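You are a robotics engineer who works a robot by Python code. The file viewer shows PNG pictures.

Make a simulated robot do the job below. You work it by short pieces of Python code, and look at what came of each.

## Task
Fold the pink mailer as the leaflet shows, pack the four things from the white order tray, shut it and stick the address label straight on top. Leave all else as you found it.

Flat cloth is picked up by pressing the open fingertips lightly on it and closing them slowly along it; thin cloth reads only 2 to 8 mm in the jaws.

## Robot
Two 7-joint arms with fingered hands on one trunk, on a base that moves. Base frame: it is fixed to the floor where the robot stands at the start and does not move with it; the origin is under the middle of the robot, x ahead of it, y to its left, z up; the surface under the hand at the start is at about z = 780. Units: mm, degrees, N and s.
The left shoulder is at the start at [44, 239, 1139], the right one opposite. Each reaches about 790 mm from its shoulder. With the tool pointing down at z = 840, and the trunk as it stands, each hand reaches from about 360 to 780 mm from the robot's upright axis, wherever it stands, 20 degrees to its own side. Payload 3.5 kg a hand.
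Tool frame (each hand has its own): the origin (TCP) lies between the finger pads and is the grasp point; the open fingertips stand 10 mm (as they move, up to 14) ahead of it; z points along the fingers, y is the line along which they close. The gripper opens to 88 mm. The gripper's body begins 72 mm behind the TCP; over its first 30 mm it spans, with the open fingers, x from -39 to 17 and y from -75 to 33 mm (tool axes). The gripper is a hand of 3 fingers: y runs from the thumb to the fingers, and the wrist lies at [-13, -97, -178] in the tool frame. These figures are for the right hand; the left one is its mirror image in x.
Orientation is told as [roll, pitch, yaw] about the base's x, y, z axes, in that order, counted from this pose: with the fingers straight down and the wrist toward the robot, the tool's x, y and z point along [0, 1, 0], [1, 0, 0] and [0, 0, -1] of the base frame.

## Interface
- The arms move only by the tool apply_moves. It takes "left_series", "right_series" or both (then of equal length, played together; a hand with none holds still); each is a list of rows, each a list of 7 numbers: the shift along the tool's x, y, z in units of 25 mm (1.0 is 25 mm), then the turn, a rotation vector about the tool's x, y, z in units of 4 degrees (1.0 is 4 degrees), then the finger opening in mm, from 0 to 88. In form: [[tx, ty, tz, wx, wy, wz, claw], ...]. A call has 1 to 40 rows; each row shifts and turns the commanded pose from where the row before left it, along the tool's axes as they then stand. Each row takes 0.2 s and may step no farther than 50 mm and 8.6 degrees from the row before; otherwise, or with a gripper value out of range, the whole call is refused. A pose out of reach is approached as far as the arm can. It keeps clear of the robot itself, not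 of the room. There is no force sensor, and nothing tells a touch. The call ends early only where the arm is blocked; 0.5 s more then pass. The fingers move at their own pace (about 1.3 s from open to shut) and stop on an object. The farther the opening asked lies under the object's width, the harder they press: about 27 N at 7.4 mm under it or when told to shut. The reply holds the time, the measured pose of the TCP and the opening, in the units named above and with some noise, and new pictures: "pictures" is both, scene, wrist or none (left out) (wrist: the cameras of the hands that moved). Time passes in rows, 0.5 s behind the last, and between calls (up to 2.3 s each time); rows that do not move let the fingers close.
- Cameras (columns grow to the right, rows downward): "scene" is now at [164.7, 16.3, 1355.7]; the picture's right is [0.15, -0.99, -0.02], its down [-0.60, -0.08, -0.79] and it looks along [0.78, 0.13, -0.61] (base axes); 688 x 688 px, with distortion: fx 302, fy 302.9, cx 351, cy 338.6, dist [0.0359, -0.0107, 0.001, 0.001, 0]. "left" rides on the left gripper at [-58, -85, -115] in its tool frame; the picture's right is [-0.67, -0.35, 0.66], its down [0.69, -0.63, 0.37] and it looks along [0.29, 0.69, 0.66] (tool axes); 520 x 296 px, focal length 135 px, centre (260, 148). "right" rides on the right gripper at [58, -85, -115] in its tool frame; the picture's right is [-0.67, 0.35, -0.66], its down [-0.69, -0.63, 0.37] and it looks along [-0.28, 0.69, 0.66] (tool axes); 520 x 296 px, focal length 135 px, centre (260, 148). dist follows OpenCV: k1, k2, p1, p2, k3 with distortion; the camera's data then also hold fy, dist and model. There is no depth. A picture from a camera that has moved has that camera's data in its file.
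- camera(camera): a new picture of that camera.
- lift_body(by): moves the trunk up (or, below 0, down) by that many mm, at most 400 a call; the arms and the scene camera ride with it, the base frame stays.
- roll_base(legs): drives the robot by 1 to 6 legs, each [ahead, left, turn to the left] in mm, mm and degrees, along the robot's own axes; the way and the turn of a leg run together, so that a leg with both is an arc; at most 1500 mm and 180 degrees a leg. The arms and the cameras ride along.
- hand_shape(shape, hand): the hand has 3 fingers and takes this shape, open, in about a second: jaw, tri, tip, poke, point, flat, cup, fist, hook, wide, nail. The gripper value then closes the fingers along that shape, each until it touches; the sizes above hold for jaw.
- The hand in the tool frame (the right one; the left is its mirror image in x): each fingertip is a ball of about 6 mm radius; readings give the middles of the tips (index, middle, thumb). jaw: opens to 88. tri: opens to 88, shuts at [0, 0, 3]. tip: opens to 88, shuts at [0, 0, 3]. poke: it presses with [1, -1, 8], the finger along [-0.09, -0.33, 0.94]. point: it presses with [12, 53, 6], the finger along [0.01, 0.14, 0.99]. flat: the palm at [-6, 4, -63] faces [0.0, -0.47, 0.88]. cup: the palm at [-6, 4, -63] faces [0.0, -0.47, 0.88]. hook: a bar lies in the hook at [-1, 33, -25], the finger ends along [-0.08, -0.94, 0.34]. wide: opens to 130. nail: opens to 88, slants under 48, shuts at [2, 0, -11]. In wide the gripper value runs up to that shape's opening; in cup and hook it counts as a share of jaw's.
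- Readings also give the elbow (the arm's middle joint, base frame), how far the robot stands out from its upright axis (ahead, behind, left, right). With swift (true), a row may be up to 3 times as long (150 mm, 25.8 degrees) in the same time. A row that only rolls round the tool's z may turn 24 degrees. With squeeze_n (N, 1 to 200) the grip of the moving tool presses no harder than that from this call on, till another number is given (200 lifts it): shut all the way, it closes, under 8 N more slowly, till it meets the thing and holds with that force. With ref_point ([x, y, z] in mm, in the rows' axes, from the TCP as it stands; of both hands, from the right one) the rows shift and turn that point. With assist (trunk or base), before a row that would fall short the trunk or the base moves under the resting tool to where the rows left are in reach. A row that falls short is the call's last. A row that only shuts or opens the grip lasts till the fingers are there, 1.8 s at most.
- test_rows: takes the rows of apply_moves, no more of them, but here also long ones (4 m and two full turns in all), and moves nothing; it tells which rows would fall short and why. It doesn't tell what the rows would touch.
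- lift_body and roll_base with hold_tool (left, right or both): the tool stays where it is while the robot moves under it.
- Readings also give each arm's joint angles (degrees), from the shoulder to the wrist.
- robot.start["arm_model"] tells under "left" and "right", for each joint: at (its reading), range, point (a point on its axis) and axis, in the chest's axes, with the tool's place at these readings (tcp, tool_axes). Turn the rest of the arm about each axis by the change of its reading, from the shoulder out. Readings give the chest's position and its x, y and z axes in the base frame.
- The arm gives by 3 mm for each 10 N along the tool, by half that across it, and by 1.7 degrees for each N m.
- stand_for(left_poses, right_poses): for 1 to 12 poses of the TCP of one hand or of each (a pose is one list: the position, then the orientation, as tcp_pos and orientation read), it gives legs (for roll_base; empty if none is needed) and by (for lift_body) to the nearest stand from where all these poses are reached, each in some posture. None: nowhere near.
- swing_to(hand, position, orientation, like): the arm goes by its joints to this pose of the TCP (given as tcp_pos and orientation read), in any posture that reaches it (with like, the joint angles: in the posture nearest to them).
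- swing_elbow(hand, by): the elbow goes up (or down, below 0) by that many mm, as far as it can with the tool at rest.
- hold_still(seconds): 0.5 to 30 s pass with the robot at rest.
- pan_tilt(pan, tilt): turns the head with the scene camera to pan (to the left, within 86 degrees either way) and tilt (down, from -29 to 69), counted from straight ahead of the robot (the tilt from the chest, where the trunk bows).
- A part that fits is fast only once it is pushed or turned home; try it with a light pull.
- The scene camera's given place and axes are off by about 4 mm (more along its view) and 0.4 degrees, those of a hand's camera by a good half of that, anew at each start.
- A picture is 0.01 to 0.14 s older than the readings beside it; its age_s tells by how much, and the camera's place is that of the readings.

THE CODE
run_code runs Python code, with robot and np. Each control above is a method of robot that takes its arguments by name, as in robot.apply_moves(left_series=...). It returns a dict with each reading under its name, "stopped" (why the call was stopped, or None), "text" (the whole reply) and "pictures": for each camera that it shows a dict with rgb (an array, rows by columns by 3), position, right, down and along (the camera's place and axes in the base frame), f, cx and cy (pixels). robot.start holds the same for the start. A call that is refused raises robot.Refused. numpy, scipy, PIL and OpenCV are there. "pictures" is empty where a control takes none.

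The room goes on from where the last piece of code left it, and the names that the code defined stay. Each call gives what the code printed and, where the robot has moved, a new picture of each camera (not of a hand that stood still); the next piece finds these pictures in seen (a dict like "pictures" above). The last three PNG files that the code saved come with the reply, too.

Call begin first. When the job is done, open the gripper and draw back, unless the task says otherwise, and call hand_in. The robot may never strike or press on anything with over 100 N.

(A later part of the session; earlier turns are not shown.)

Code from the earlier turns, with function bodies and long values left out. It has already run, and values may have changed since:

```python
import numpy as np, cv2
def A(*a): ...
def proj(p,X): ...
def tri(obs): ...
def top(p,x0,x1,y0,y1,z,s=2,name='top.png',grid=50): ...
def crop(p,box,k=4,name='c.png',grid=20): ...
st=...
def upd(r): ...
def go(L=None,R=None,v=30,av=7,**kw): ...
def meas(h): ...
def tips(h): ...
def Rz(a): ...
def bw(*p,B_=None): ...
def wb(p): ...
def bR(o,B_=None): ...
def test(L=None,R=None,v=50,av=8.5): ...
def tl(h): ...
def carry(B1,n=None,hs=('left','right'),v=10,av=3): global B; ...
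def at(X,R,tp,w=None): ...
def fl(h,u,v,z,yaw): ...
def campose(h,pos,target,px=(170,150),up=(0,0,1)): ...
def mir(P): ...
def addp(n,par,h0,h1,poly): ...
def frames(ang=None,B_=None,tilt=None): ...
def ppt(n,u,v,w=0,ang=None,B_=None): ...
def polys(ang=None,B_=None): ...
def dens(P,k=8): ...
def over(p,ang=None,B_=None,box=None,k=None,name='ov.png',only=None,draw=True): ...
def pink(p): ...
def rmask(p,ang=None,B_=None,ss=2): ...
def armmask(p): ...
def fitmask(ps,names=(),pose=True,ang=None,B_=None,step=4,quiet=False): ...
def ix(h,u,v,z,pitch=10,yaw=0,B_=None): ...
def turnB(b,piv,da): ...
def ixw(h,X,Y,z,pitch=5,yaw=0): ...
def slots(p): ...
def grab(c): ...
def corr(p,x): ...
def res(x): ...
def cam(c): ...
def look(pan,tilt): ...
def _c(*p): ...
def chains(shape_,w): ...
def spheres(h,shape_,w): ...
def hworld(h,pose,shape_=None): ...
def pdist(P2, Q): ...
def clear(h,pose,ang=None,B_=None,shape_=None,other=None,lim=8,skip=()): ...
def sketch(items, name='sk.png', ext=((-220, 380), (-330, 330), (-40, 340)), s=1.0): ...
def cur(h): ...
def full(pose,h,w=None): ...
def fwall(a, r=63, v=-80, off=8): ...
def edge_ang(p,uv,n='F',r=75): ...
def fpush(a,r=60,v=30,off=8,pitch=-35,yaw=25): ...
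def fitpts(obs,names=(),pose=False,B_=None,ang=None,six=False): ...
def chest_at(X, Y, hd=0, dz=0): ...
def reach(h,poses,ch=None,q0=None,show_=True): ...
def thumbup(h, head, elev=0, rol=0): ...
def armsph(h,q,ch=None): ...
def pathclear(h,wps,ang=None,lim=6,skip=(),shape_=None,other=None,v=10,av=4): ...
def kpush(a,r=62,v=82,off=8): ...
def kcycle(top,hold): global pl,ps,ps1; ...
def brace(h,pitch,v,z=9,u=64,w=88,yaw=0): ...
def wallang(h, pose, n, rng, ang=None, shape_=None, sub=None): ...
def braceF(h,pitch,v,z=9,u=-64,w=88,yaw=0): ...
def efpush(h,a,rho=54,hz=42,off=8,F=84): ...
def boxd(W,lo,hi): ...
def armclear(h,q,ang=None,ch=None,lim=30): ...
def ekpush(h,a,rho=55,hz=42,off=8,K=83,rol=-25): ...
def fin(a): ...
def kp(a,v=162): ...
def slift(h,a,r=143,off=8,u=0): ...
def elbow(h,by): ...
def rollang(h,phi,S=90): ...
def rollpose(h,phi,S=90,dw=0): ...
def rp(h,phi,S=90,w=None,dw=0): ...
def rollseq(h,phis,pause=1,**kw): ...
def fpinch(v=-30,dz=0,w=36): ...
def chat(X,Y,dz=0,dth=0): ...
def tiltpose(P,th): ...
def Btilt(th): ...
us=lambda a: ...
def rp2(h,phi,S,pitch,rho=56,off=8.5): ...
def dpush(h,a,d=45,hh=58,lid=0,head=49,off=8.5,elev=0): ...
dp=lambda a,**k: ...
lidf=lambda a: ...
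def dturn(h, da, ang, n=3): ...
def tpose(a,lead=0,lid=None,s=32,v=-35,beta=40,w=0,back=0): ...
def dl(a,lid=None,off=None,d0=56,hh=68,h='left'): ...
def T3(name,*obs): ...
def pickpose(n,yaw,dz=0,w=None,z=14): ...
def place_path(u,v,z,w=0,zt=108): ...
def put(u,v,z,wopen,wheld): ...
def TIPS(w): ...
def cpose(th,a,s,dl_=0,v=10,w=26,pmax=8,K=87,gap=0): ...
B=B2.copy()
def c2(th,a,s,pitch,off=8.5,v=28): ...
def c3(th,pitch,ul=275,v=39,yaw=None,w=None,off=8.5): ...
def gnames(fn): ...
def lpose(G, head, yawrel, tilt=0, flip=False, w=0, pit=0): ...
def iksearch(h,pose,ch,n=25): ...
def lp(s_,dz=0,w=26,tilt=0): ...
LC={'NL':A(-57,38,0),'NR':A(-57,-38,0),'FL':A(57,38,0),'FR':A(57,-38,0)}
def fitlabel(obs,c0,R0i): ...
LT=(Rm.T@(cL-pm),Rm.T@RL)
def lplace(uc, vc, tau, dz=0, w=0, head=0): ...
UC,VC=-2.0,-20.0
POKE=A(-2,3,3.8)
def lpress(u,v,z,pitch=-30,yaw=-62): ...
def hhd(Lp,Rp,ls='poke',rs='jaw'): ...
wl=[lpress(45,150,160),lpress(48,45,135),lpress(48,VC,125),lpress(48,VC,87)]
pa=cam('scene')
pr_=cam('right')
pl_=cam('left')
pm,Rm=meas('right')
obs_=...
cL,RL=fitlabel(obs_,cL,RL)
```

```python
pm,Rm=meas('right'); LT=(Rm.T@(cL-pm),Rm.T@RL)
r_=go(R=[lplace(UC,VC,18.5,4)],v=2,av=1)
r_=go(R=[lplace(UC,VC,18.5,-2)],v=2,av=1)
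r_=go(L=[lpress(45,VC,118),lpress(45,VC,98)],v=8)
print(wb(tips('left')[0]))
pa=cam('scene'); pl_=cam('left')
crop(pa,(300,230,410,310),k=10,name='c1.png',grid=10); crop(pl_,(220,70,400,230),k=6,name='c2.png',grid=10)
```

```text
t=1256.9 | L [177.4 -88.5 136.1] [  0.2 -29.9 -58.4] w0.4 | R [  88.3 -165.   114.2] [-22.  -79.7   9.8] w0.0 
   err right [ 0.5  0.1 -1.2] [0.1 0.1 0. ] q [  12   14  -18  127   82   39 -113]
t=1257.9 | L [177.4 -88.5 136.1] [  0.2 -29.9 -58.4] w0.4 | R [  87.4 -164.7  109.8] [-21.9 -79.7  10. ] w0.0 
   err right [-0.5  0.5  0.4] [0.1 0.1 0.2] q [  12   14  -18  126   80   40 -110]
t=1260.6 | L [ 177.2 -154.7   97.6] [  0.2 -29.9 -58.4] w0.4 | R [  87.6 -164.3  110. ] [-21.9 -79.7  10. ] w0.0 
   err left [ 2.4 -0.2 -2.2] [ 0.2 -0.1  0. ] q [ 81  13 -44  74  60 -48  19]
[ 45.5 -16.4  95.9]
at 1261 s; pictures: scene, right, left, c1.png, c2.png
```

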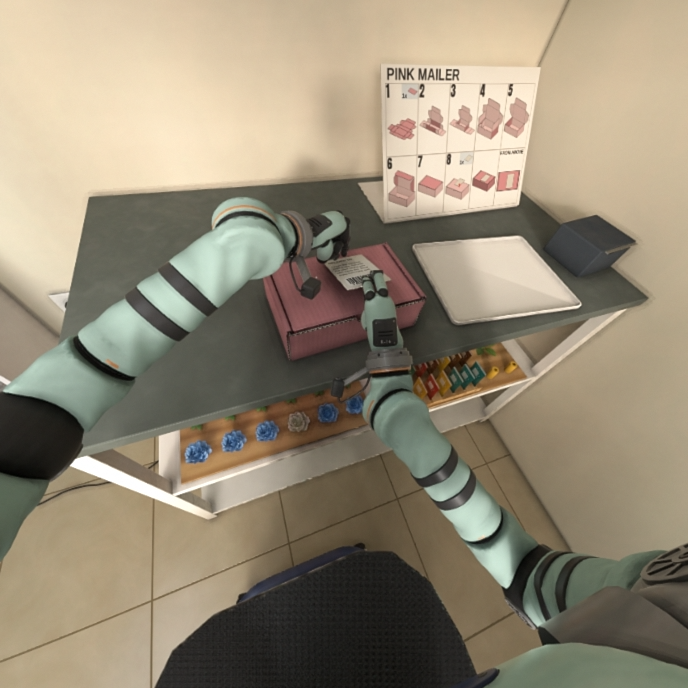

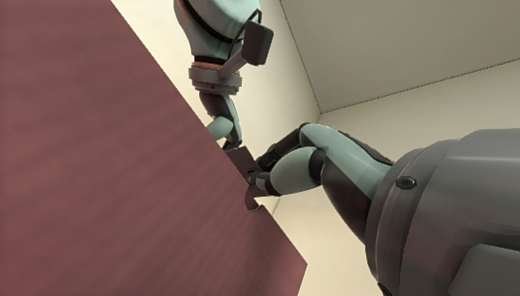

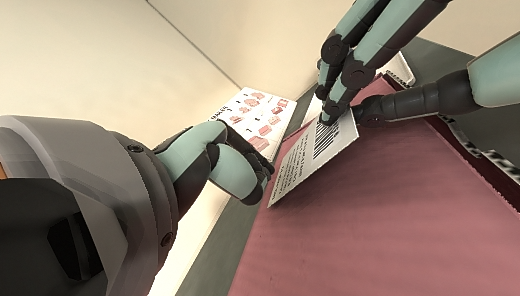

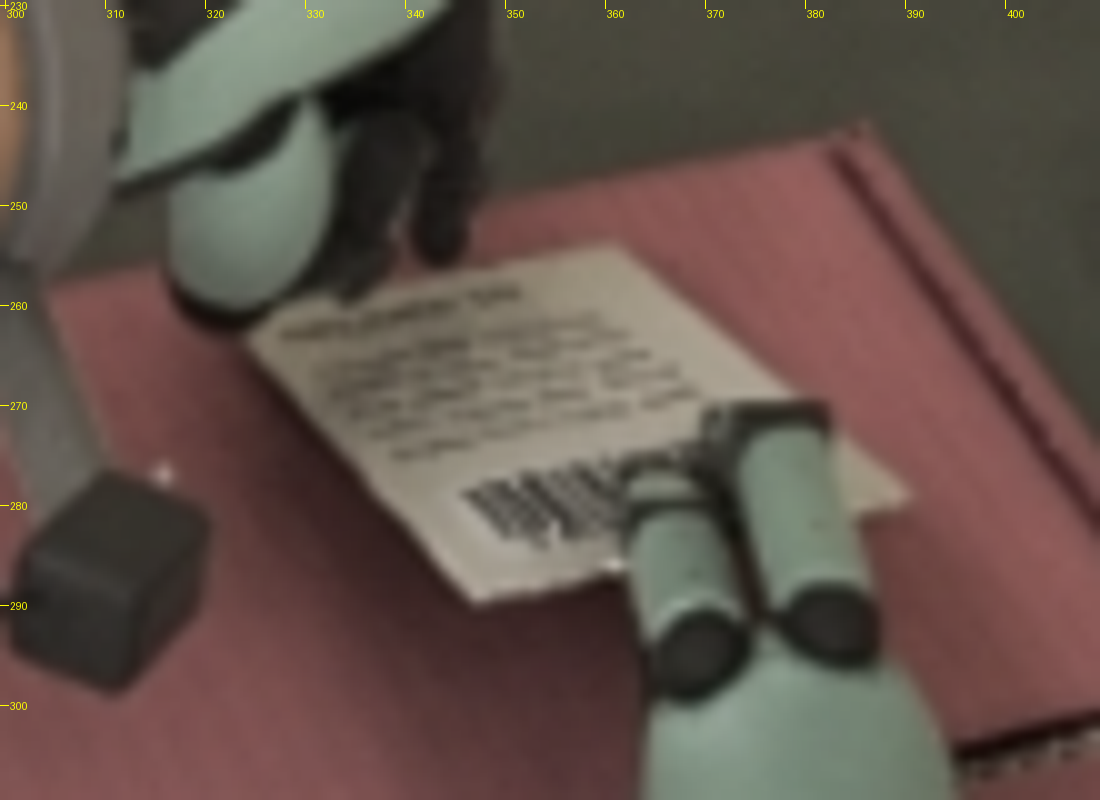

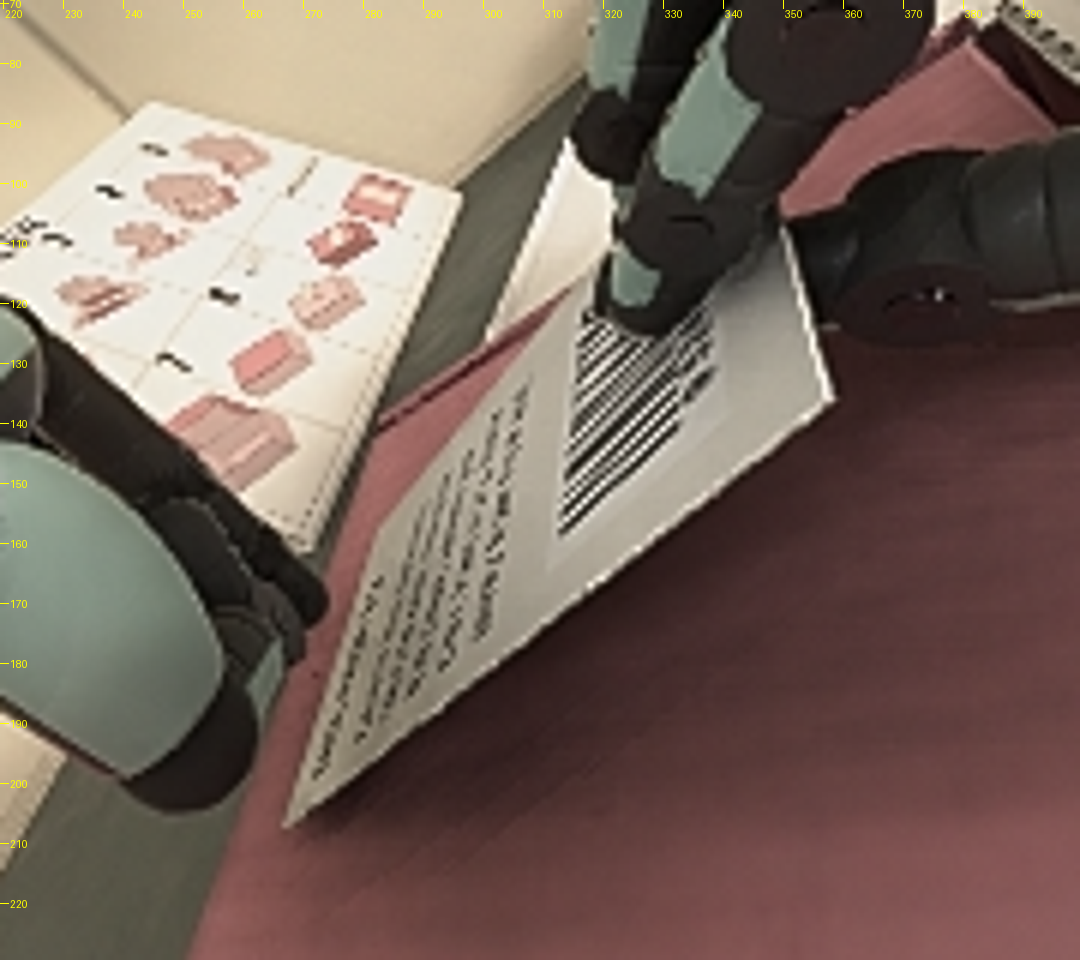

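```python
obs_=[(pa,'NL',(347,290.2)),(pa,'NR',(391,279)),(pa,'FR',(361,253.6)),(pl_,'NL',(358.8,136)),(pl_,'FL',(266.8,207.7)),(pl_,'FR',(283,157))]
cL,RL=fitlabel(obs_,cL,RL)
for n_ in LC: print(n_,wb(cL+RL@LC[n_]))
r_=go(L=[lpress(47,VC-3,92)],v=3); print(wb(tips('left')[0]),st.r['left_fingertips'][0])
r_=go(L=[lpress(47,VC-3,88)],v=2); print(wb(tips('left')[0]),st.r['left_fingertips'][0])
r_=go(L=[lpress(47,VC-3,85)],v=2); print(wb(tips('left')[0]),st.r['left_fingertips'][0])
pl_=cam('left'); crop(pl_,(220,70,400,230),k=6,name='c2.png',grid=10)
```

```text
centre [ 131.6 -162.1   96.1] ypr [ 2.6 18.1 -0.9] res [-0.1 -0.7  0.5  0.1  0.8  0.4  0.1  0.1 -0.1  0.3 -0.5  0.2]
NL [-52.6  19.  113.3]
NR [-53.5 -57.  114.4]
FL [55.7 17.2 77.8]
FR [ 54.8 -58.8  78.9]
t=1261.4 | L [ 179.5 -157.3   91.4] [  0.2 -29.9 -58.4] w0.4 | R [  87.6 -164.3  109.9] [-21.9 -79.7  10. ] w0.0 
   err left [ 2.5  0.1 -2.4] [ 0.2 -0.1  0. ] q [ 81  12 -44  73  60 -47  18]
[ 47.6 -19.1  89.7] [-1.8, -0.7, 1.5]
t=1262.3 | L [ 179.9 -156.    88.3] [  0.2 -29.9 -58.4] w0.4 | R [  87.5 -164.3  110. ] [-22.  -79.7  10. ] w0.0 
   err left [ 2.9  1.4 -1.5] [ 0.2 -0.1  0. ] q [ 81  12 -44  73  60 -47  18]
[ 48.2 -17.9  86.6] [-1.8, -0.7, 1.5]
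t=1263.0 | L [ 180.1 -156.8   87.4] [  0.2 -30.  -58.5] w0.4 | R [  87.4 -164.2  110.1] [-22.  -79.7  10. ] w0.0 
   err left [3.1 0.6 0.6] [ 0.1 -0.1  0.1] q [ 80  12 -44  73  60 -46  18]
[ 48.6 -20.2  85. ] [-2.3, 0.3, 2.9]
at 1263 s; pictures: scene, left, c2.png
```

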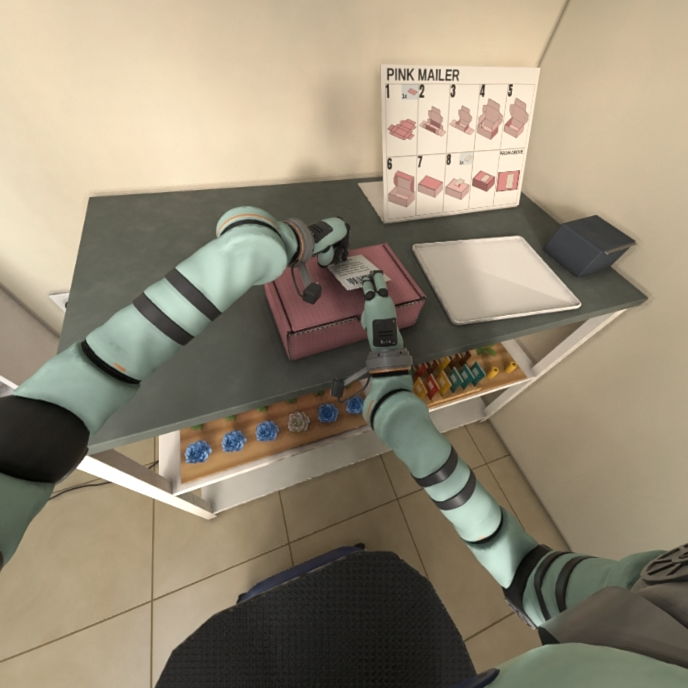

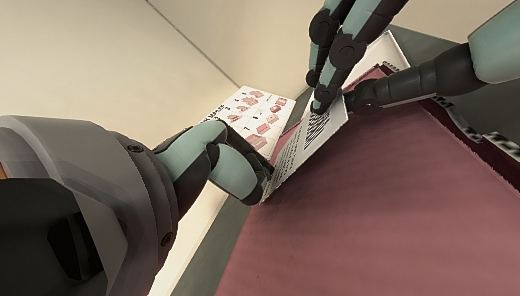

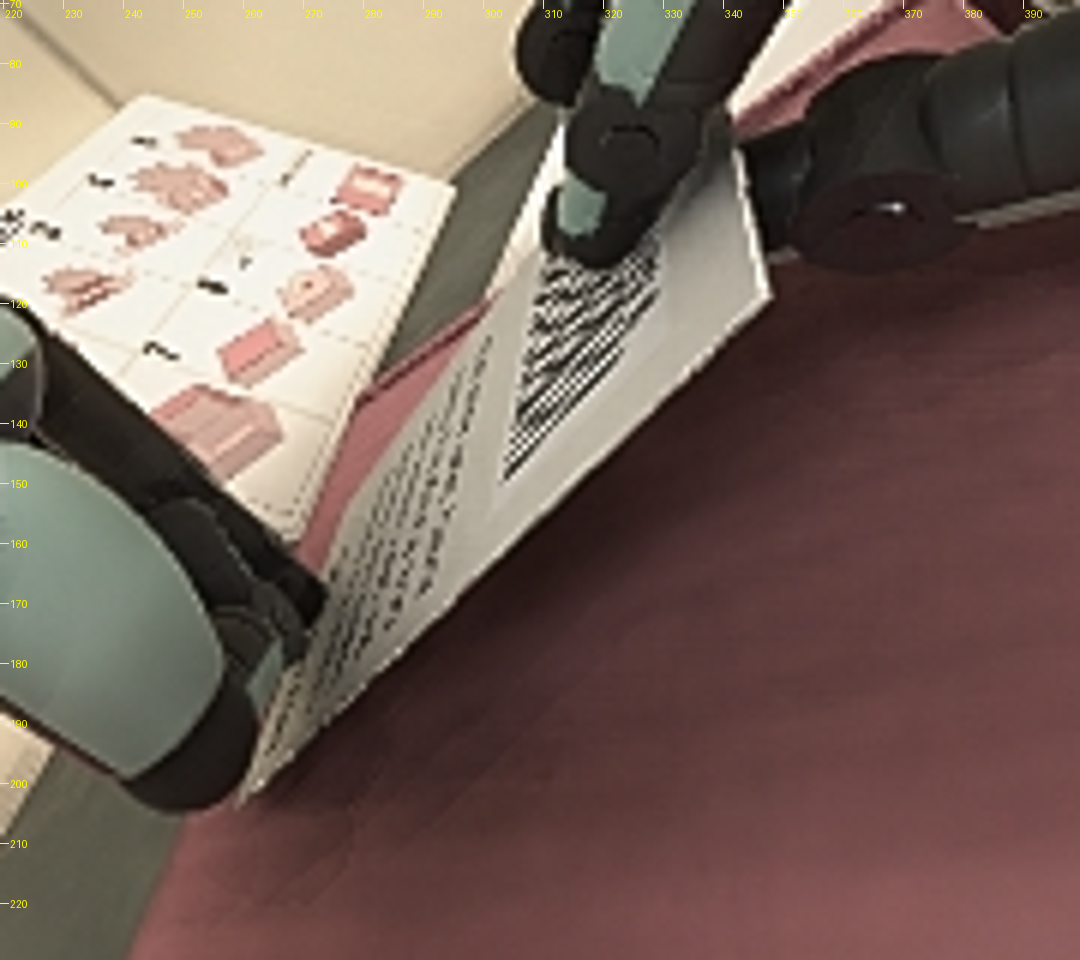

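```python
PP=lplace(UC,VC,18.5,-2)
r_=go(L=[lpress(47,VC-3,84.3)],R=[(PP[0],PP[1],8)],v=2)
r_=go(R=[(PP[0],PP[1],20)],v=2)
print(wb(tips('left')[0]),[wb(t_) for t_ in tips('right')])
pl_=cam('left'); crop(pl_,(220,50,420,230),k=5,name='c2.png',grid=10)
```

```text
t=1264.5 | L [ 180.2 -156.9   87.2] [  0.2 -30.  -58.5] w0.4 | R [  87.4 -164.3  110. ] [-22.  -79.7  10. ] w9.1 
   err left [3.2 0.5 1.1] [ 0.1 -0.1  0.1] q [ 80  12 -44  73  60 -46  18]
   err right [-0.4  0.9  0.6] [0.1 0.1 0.1] q [  12   14  -18  126   80   40 -111]
t=1265.6 | L [ 179.4 -157.5   87.4] [  0.2 -30.  -58.5] w0.4 | R [  87.4 -164.2  110.1] [-22.  -79.7  10. ] w20.3 
   err right [-0.5  1.   0.7] [0.1 0.1 0.1] q [  12   14  -18  126   80   40 -111]
[ 47.2 -19.9  85.4] [array([-34.9, -15.6, 124.4]), array([-40.8, -28.4, 125.9]), array([-44.3, -19.7,  92.9])]
at 1266 s; pictures: scene, right, c2.png
```

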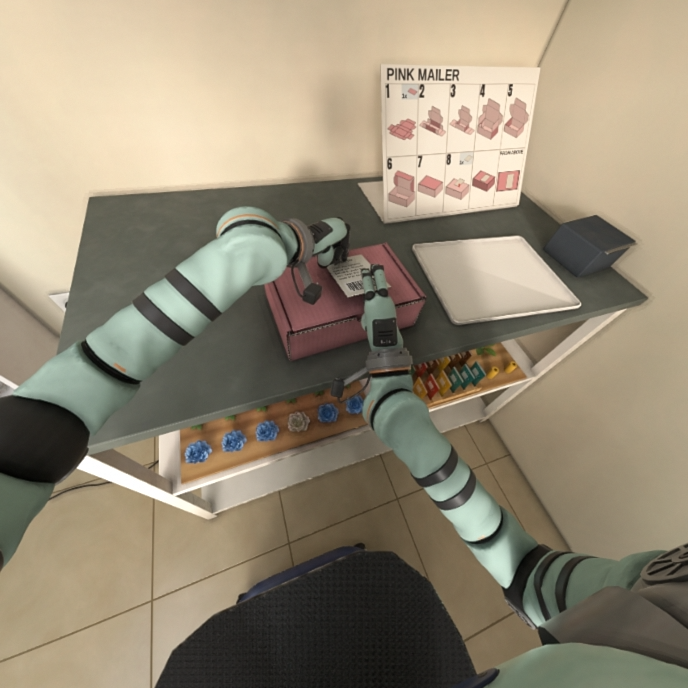

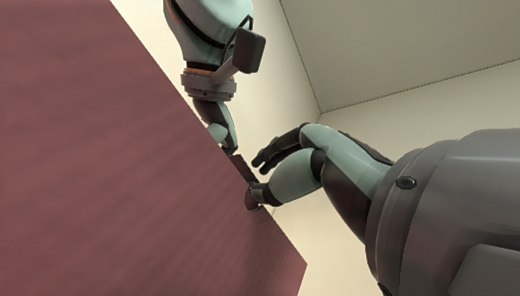

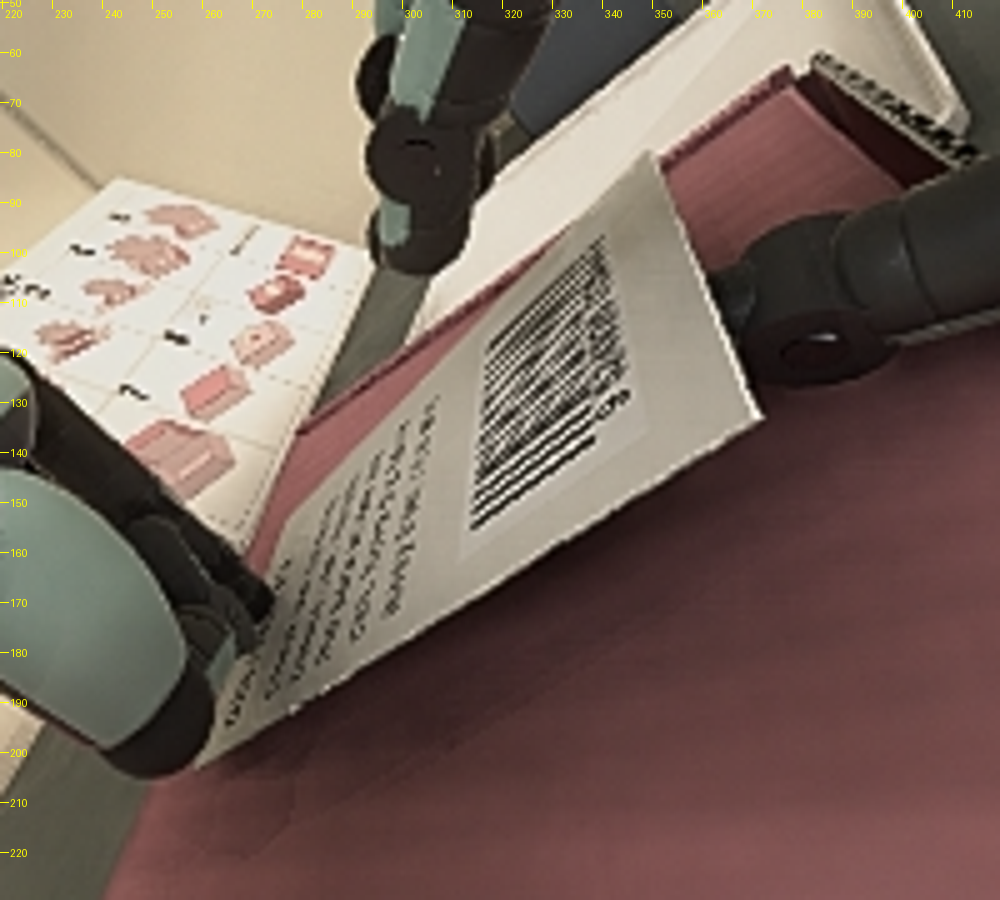

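```python
ub_=Rz(B[2])@A(1,0,0)
r_=go(L=[lpress(47,VC-3,83.6)],R=[(PP[0]-14*ub_+A(0,0,-1.5),PP[1],20)],v=1.5)
r_=go(R=[(PP[0]-32*ub_+A(0,0,-1.5),PP[1],20)],v=2)
print(wb(tips('left')[0]),[wb(t_) for t_ in tips('right')])
pl_=cam('left'); pa=cam('scene'); crop(pl_,(220,50,420,230),k=5,name='c2.png',grid=10)
btop_=top(pa,20,240,-300,20,78,s=4,name='t1.png',grid=20)
```

```text
t=1268.1 | L [ 179.7 -156.1   84.6] [  0.2 -29.9 -58.4] w0.4 | R [  73.7 -166.4  108. ] [-22.1 -79.7  10.2] w20.3 
   err left [ 2.7  1.3 -0.8] [ 0.2 -0.1  0. ] q [ 80  12 -44  72  60 -46  18]
   err right [-0.1 -0.4  0.1] [0.1 0.1 0.2] q [   9   14  -19  128   79   40 -110]
t=1270.2 | L [ 179.9 -156.4   84.3] [  0.2 -29.9 -58.4] w0.4 | R [  56.6 -166.5  108. ] [-21.9 -79.7   9.8] w20.3 
   err right [0.7 0.7 0.1] [0.1 0.1 0.1] q [   6   15  -20  131   77   40 -109]
[ 50.9 -21.1  82.9] [array([-65.7, -16. , 122.3]), array([-71.7, -28.8, 123.8]), array([-75.1, -20. ,  90.8])]
at 1270 s; pictures: scene, right, c2.png, t1.png
```

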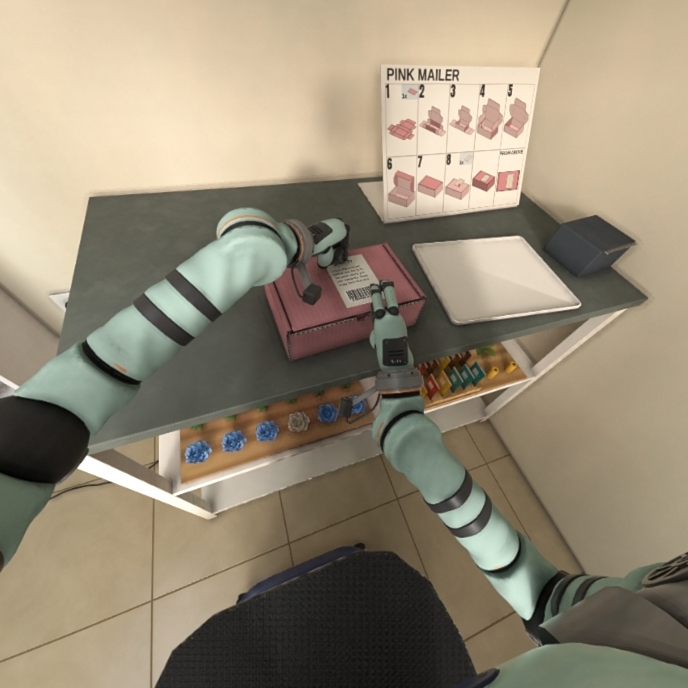

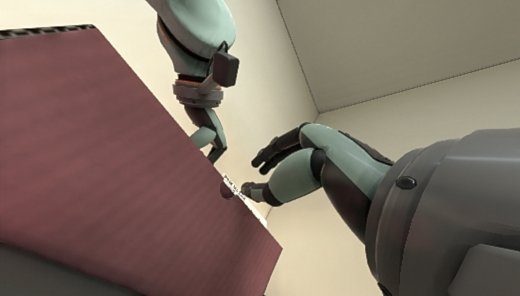

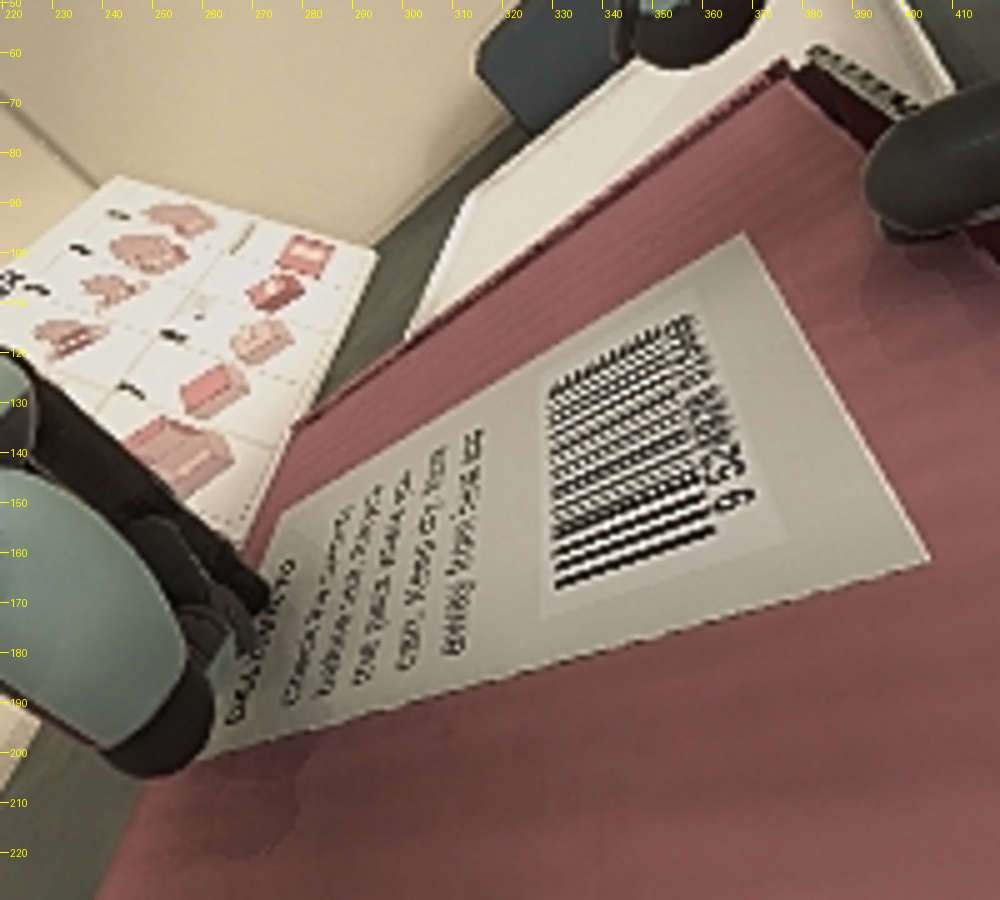

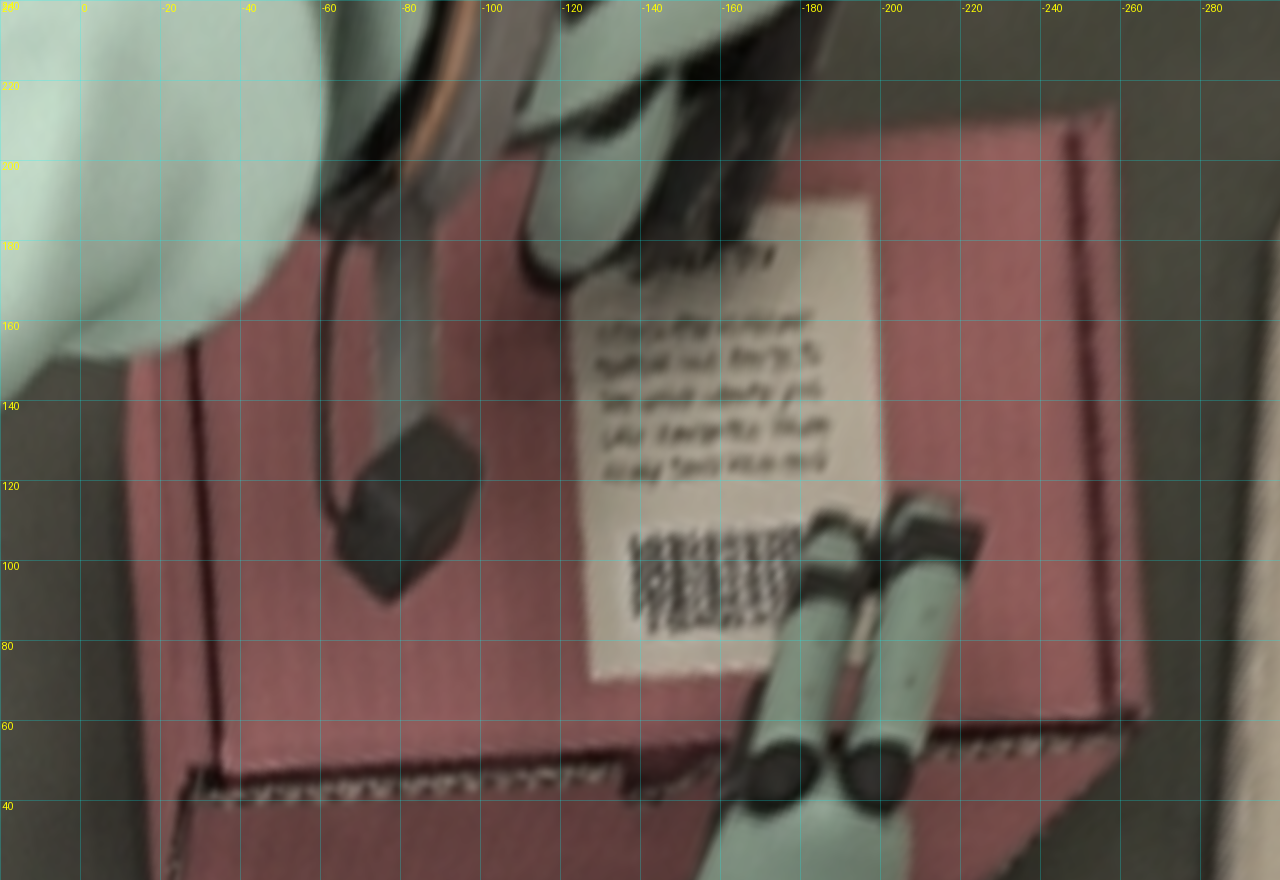

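```python
r_=go(R=[(PP[0]-70*ub_+A(0,0,15),PP[1],20),(A(10,-330,150),PP[1],20)],v=15)
def probe(u,v,zs,pitch=-30,yaw=-62):
    for z_ in zs:
        P_=lpress(u,v,z_,pitch,yaw); go(L=[P_],v=2,verbose=False)
        pm,Rm=meas('left'); print('cmd %.1f err %s tip %s'%(z_,np.round(pm-P_[0],1),np.round(wb(tips('left')[0]),1)),st.r['left_fingertips'][0])
probe(47,VC-3,[82,80.5,79])
pl_=cam('left'); crop(pl_,(220,40,440,230),k=5,name='c2.png',grid=10)
```

```text
t=1273.6 | L [ 179.9 -156.7   84.2] [  0.2 -29.9 -58.4] w0.4 | R [  11.  -330.1  150. ] [-21.9 -79.7   9.8] w20.3 
   err right [ 1.  -0.1  0. ] [0.1 0.1 0.1] q [-12  37   9 140  95  34 -89]
cmd 82.0 err [1.6 0.5 0.7] tip [ 49.6 -21.5  83.1] [-0.6, 2.8, 3.2]
cmd 80.5 err [2.4 0.6 1.2] tip [ 50.4 -21.5  82.1] [-0.6, 2.8, 3.2]
cmd 79.0 err [2.  2.  1.8] tip [ 50.2 -20.1  81.2] [-0.6, 2.8, 3.2]
at 1275 s; pictures: scene, right, c2.png
```

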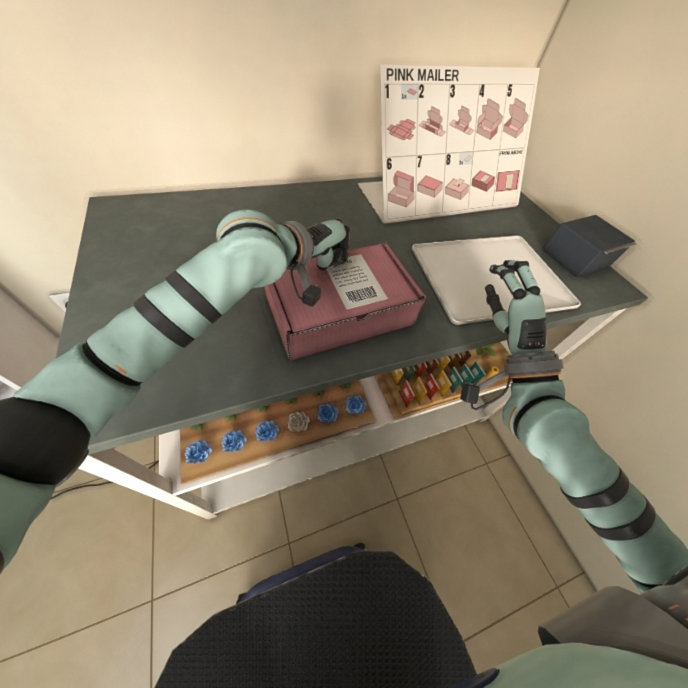

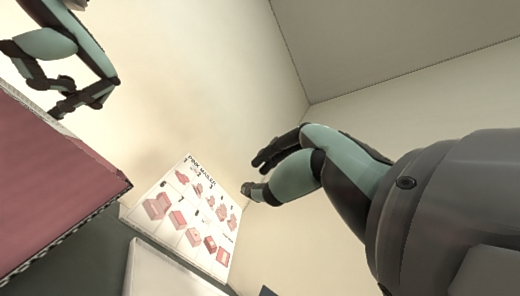

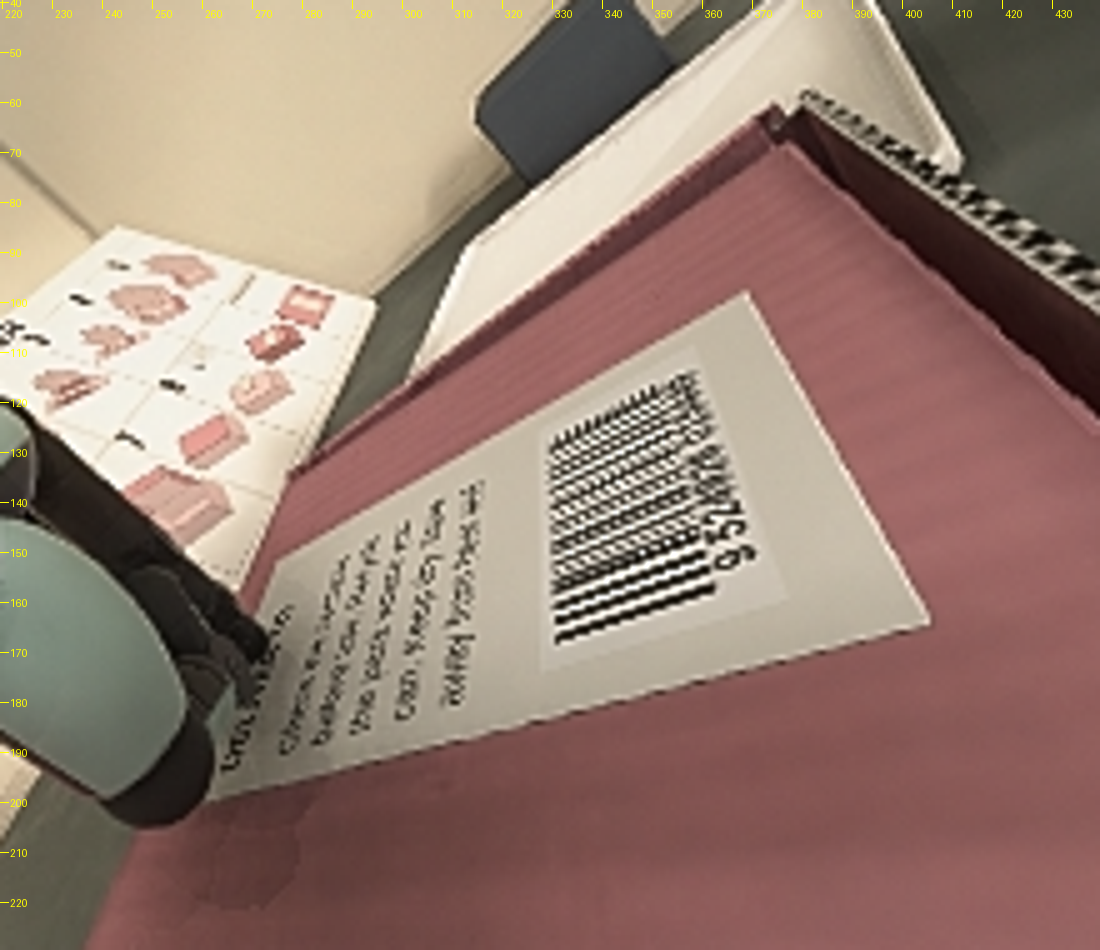

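```python
upd(robot.hold_still(seconds=1.5))
r_=go(L=[lpress(47,VC-3,100)],v=4)
upd(robot.hold_still(seconds=1))
pl_=cam('left'); crop(pl_,(220,40,440,230),k=5,name='c2.png',grid=10)
pa=cam('scene'); crop(pa,(260,230,440,370),k=6,name='c1.png',grid=10)
```

```text
t=1278.6 | L [ 179.1 -157.5   99.6] [  0.2 -30.  -58.5] w0.4 | R [  11.2 -330.1  150. ] [-21.8 -79.6   9.7] w20.3 
   err left [ 2.1 -0.1 -2.2] [ 0.1 -0.1 -0. ] q [ 82  12 -43  73  61 -48  19]
at 1280 s; pictures: scene, left, c2.png, c1.png
```

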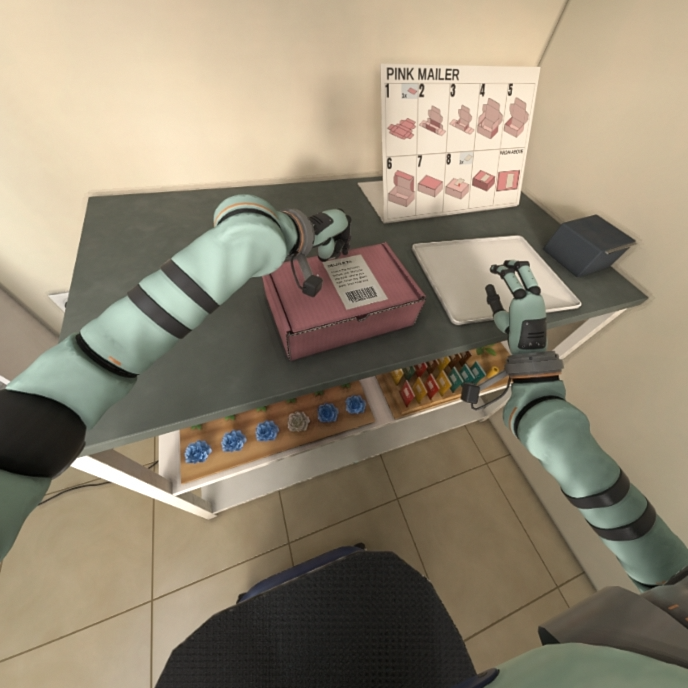

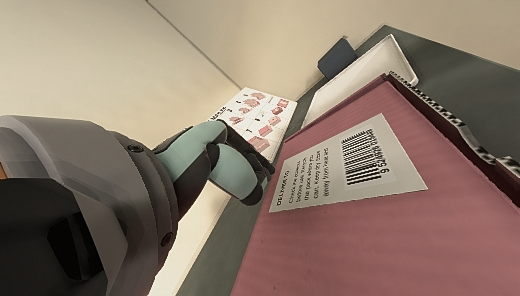

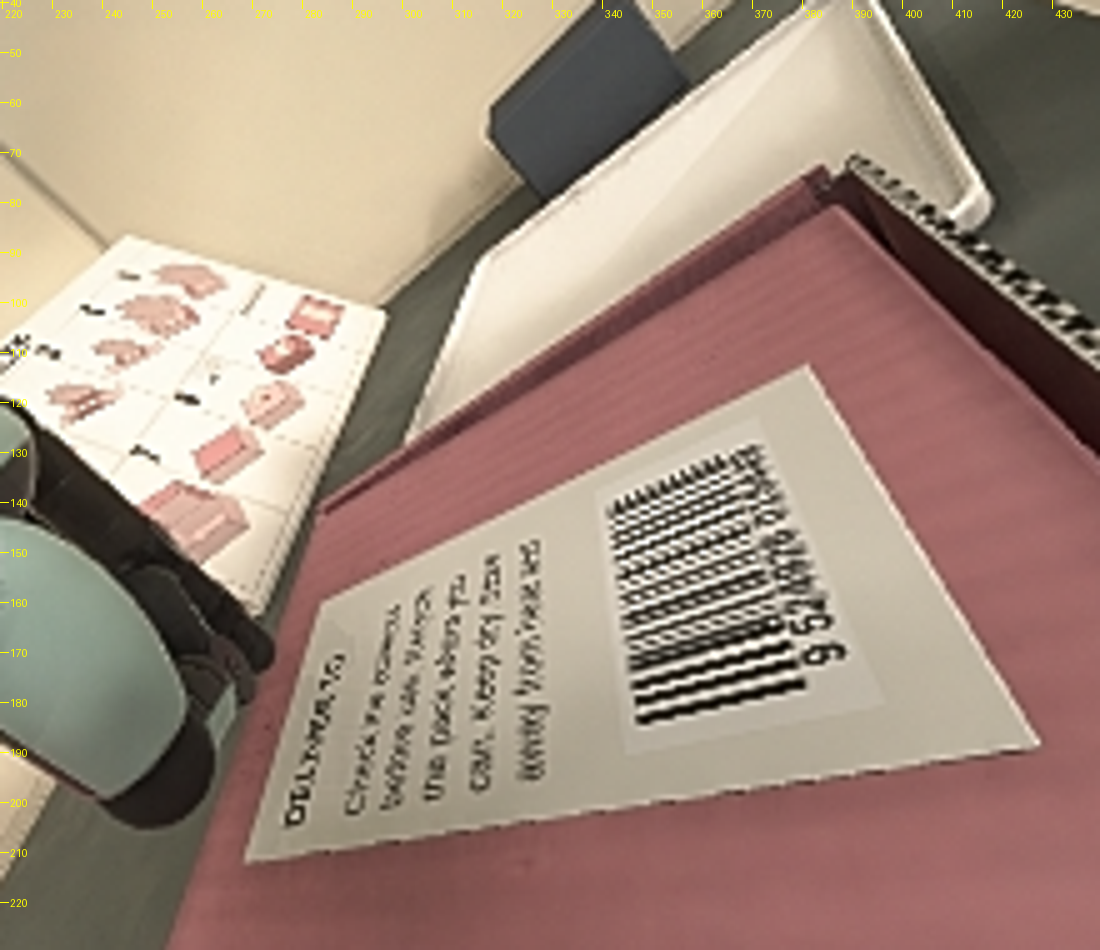

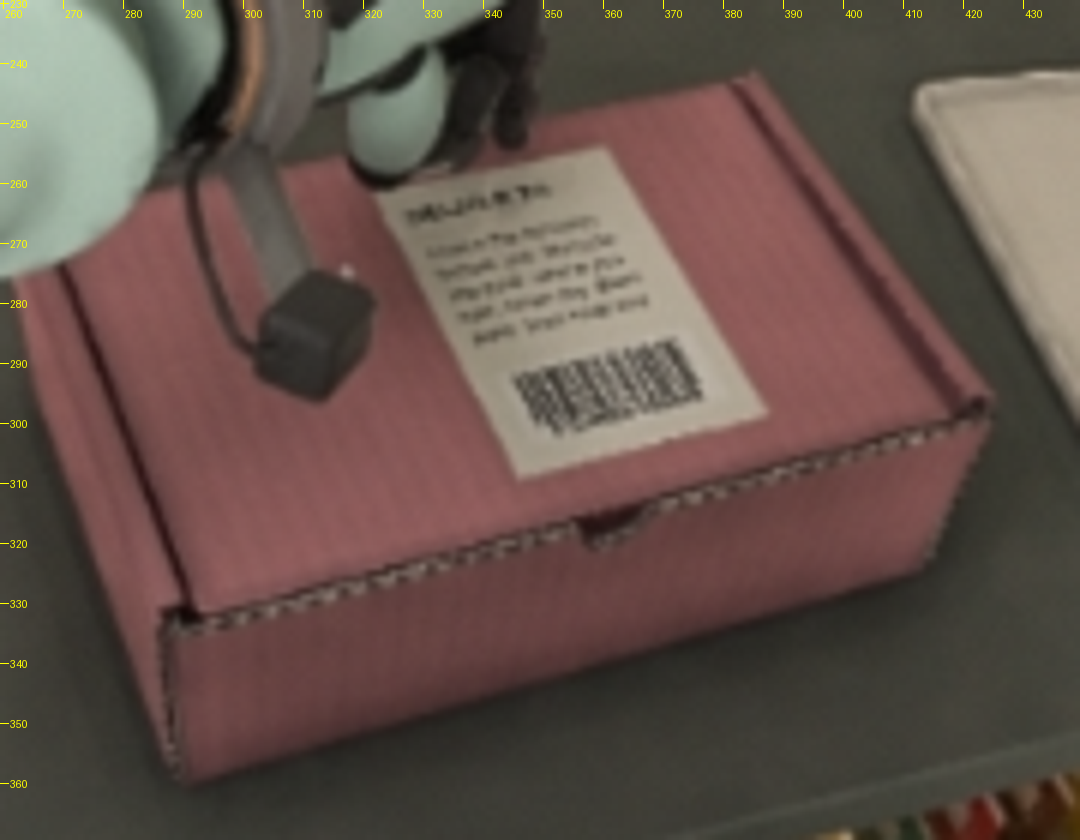

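```python
obs_=[(pa,'NL',(345.8,309.5)),(pa,'NR',(387.8,298.2)),(pa,'FR',(360.5,254)),(pl_,'NL',(427.8,188.6)),(pl_,'FL',(268.6,212)),(pl_,'FR',(284,160.2)),(pl_,'NR',(381,112.4))]
cL,RL=fitlabel(obs_,bw(0,-20,76),Rz(3.6))
for n_ in LC: print(n_,wb(cL+RL@LC[n_]))
go(L=[lpress(-2,VC-2,96)],v=10,verbose=False)
probe(-2,VC-2,[86,83,81,79,77.5])
upd(robot.hold_still(seconds=1))
pl_=cam('left')
```

```text
centre [ 129.9 -162.5   75.1] ypr [ 3.7 -1.7 -0.4] res [ 0.4 -0.3  0.1  0.2  0.2  0.2 -0.   0.1 -0.1  0.2 -0.1  0.  -0.  -0.1]
NL [-57.6  17.8  73.2]
NR [-57.6 -58.2  73.7]
FL [56.3 17.9 76.5]
FR [ 56.4 -58.1  77. ]
cmd 86.0 err [ 1.3  0.  -3.2] tip [ -2.  -19.4  81.2] [-1.9, -0.3, 3.7]
cmd 83.0 err [ 3.5 -0.5 -0.4] tip [  0.1 -20.1  81. ] [-1.9, -0.3, 3.7]
cmd 81.0 err [ 1.9 -0.1 -0.3] tip [ -1.1 -20.8  80.9] [-2.2, 1.6, 2.8]
cmd 79.0 err [ 2.4 -1.3  1. ] tip [ -0.7 -22.   80.2] [-2.2, 1.6, 2.8]
cmd 77.5 err [1.3 0.6 2.9] tip [ -0.4 -19.7  80.2] [-1.0, 1.6, 3.3]
at 1285 s; pictures: scene, left
```

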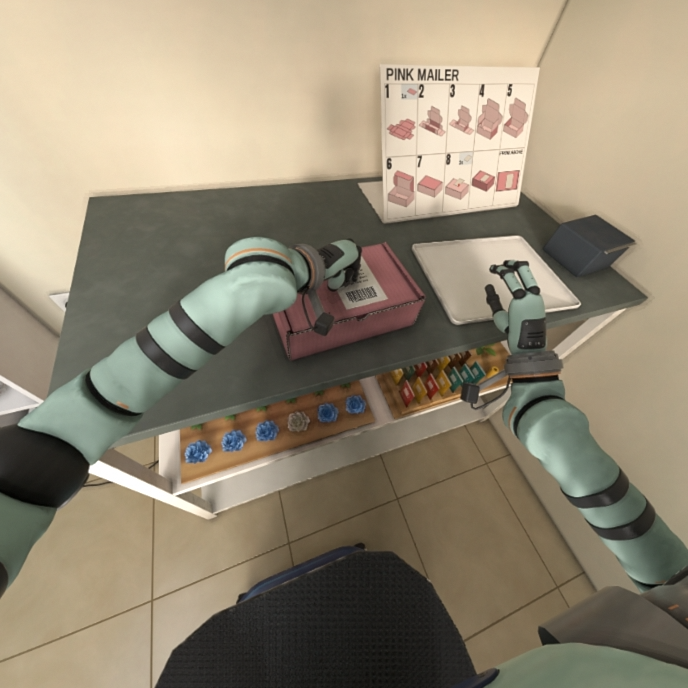

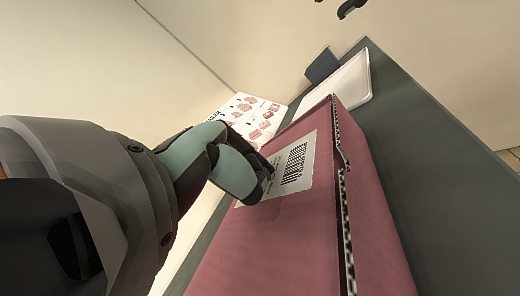

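```python
go(L=[lpress(-2,VC-2,93)],v=5,verbose=False)
pts_=[(-46,-21),(-46,5),(-16,5),(14,5),(44,5),(44,-47),(14,-47),(-16,-47),(-46,-47),(-22,-21),(20,-21)]
for u_,v_ in pts_:
    zs_=75.1+0.03*u_+6
    go(L=[lpress(u_-1,v_-1,zs_+13)],v=12,verbose=False)
    P_=lpress(u_-1,v_-1,zs_-1.2)
    go(L=[lpress(u_-1,v_-1,zs_+4),P_],v=3,verbose=False)
    upd(robot.hold_still(seconds=0.6))
    pm,Rm=meas('left'); print((u_,v_),'err',np.round(pm-P_[0],1),'tip',np.round(wb(tips('left')[0]),1))
    go(L=[lpress(u_-1,v_-1,zs_+13)],v=6,verbose=False)
go(L=[lpress(47,VC-3,110)],v=10,verbose=False)
pl_=cam('left'); crop(pl_,(220,40,440,240),k=5,name='c2.png',grid=10)
pa=cam('scene'); crop(pa,(260,230,440,370),k=6,name='c1.png',grid=10)
```

```text
(-46, -21) err [2.7 0.6 1.1] tip [-46.2 -18.9  79.3]
(-46, 5) err [ 2.5  0.4 -0.2] tip [-46.2   6.8  78.7]
(-16, 5) err [ 2.2 -0.  -0.5] tip [-15.5   5.4  78.6]
(14, 5) err [1.9 0.1 0.3] tip [13.9  6.2 80. ]
(44, 5) err [ 1.5  0.3 -0.8] tip [44.5  5.2 80.8]
(44, -47) err [ 2.8 -0.7  0.2] tip [ 44.7 -46.2  81.2]
(14, -47) err [ 3.5 -2.3  0.7] tip [ 15.7 -50.1  81.3]
(-16, -47) err [ 2.5 -0.2  0.6] tip [-15.3 -46.5  80.2]
(-46, -47) err [ 2.9 -0.2  0.1] tip [-45.8 -46.3  78.7]
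(-22, -21) err [ 2.6 -1.3 -0.5] tip [-22.1 -21.   77.8]
(20, -21) err [ 3.5 -1.4  0.4] tip [ 21.2 -21.3  80.3]
at 1331 s; pictures: scene, left, c2.png, c1.png
```

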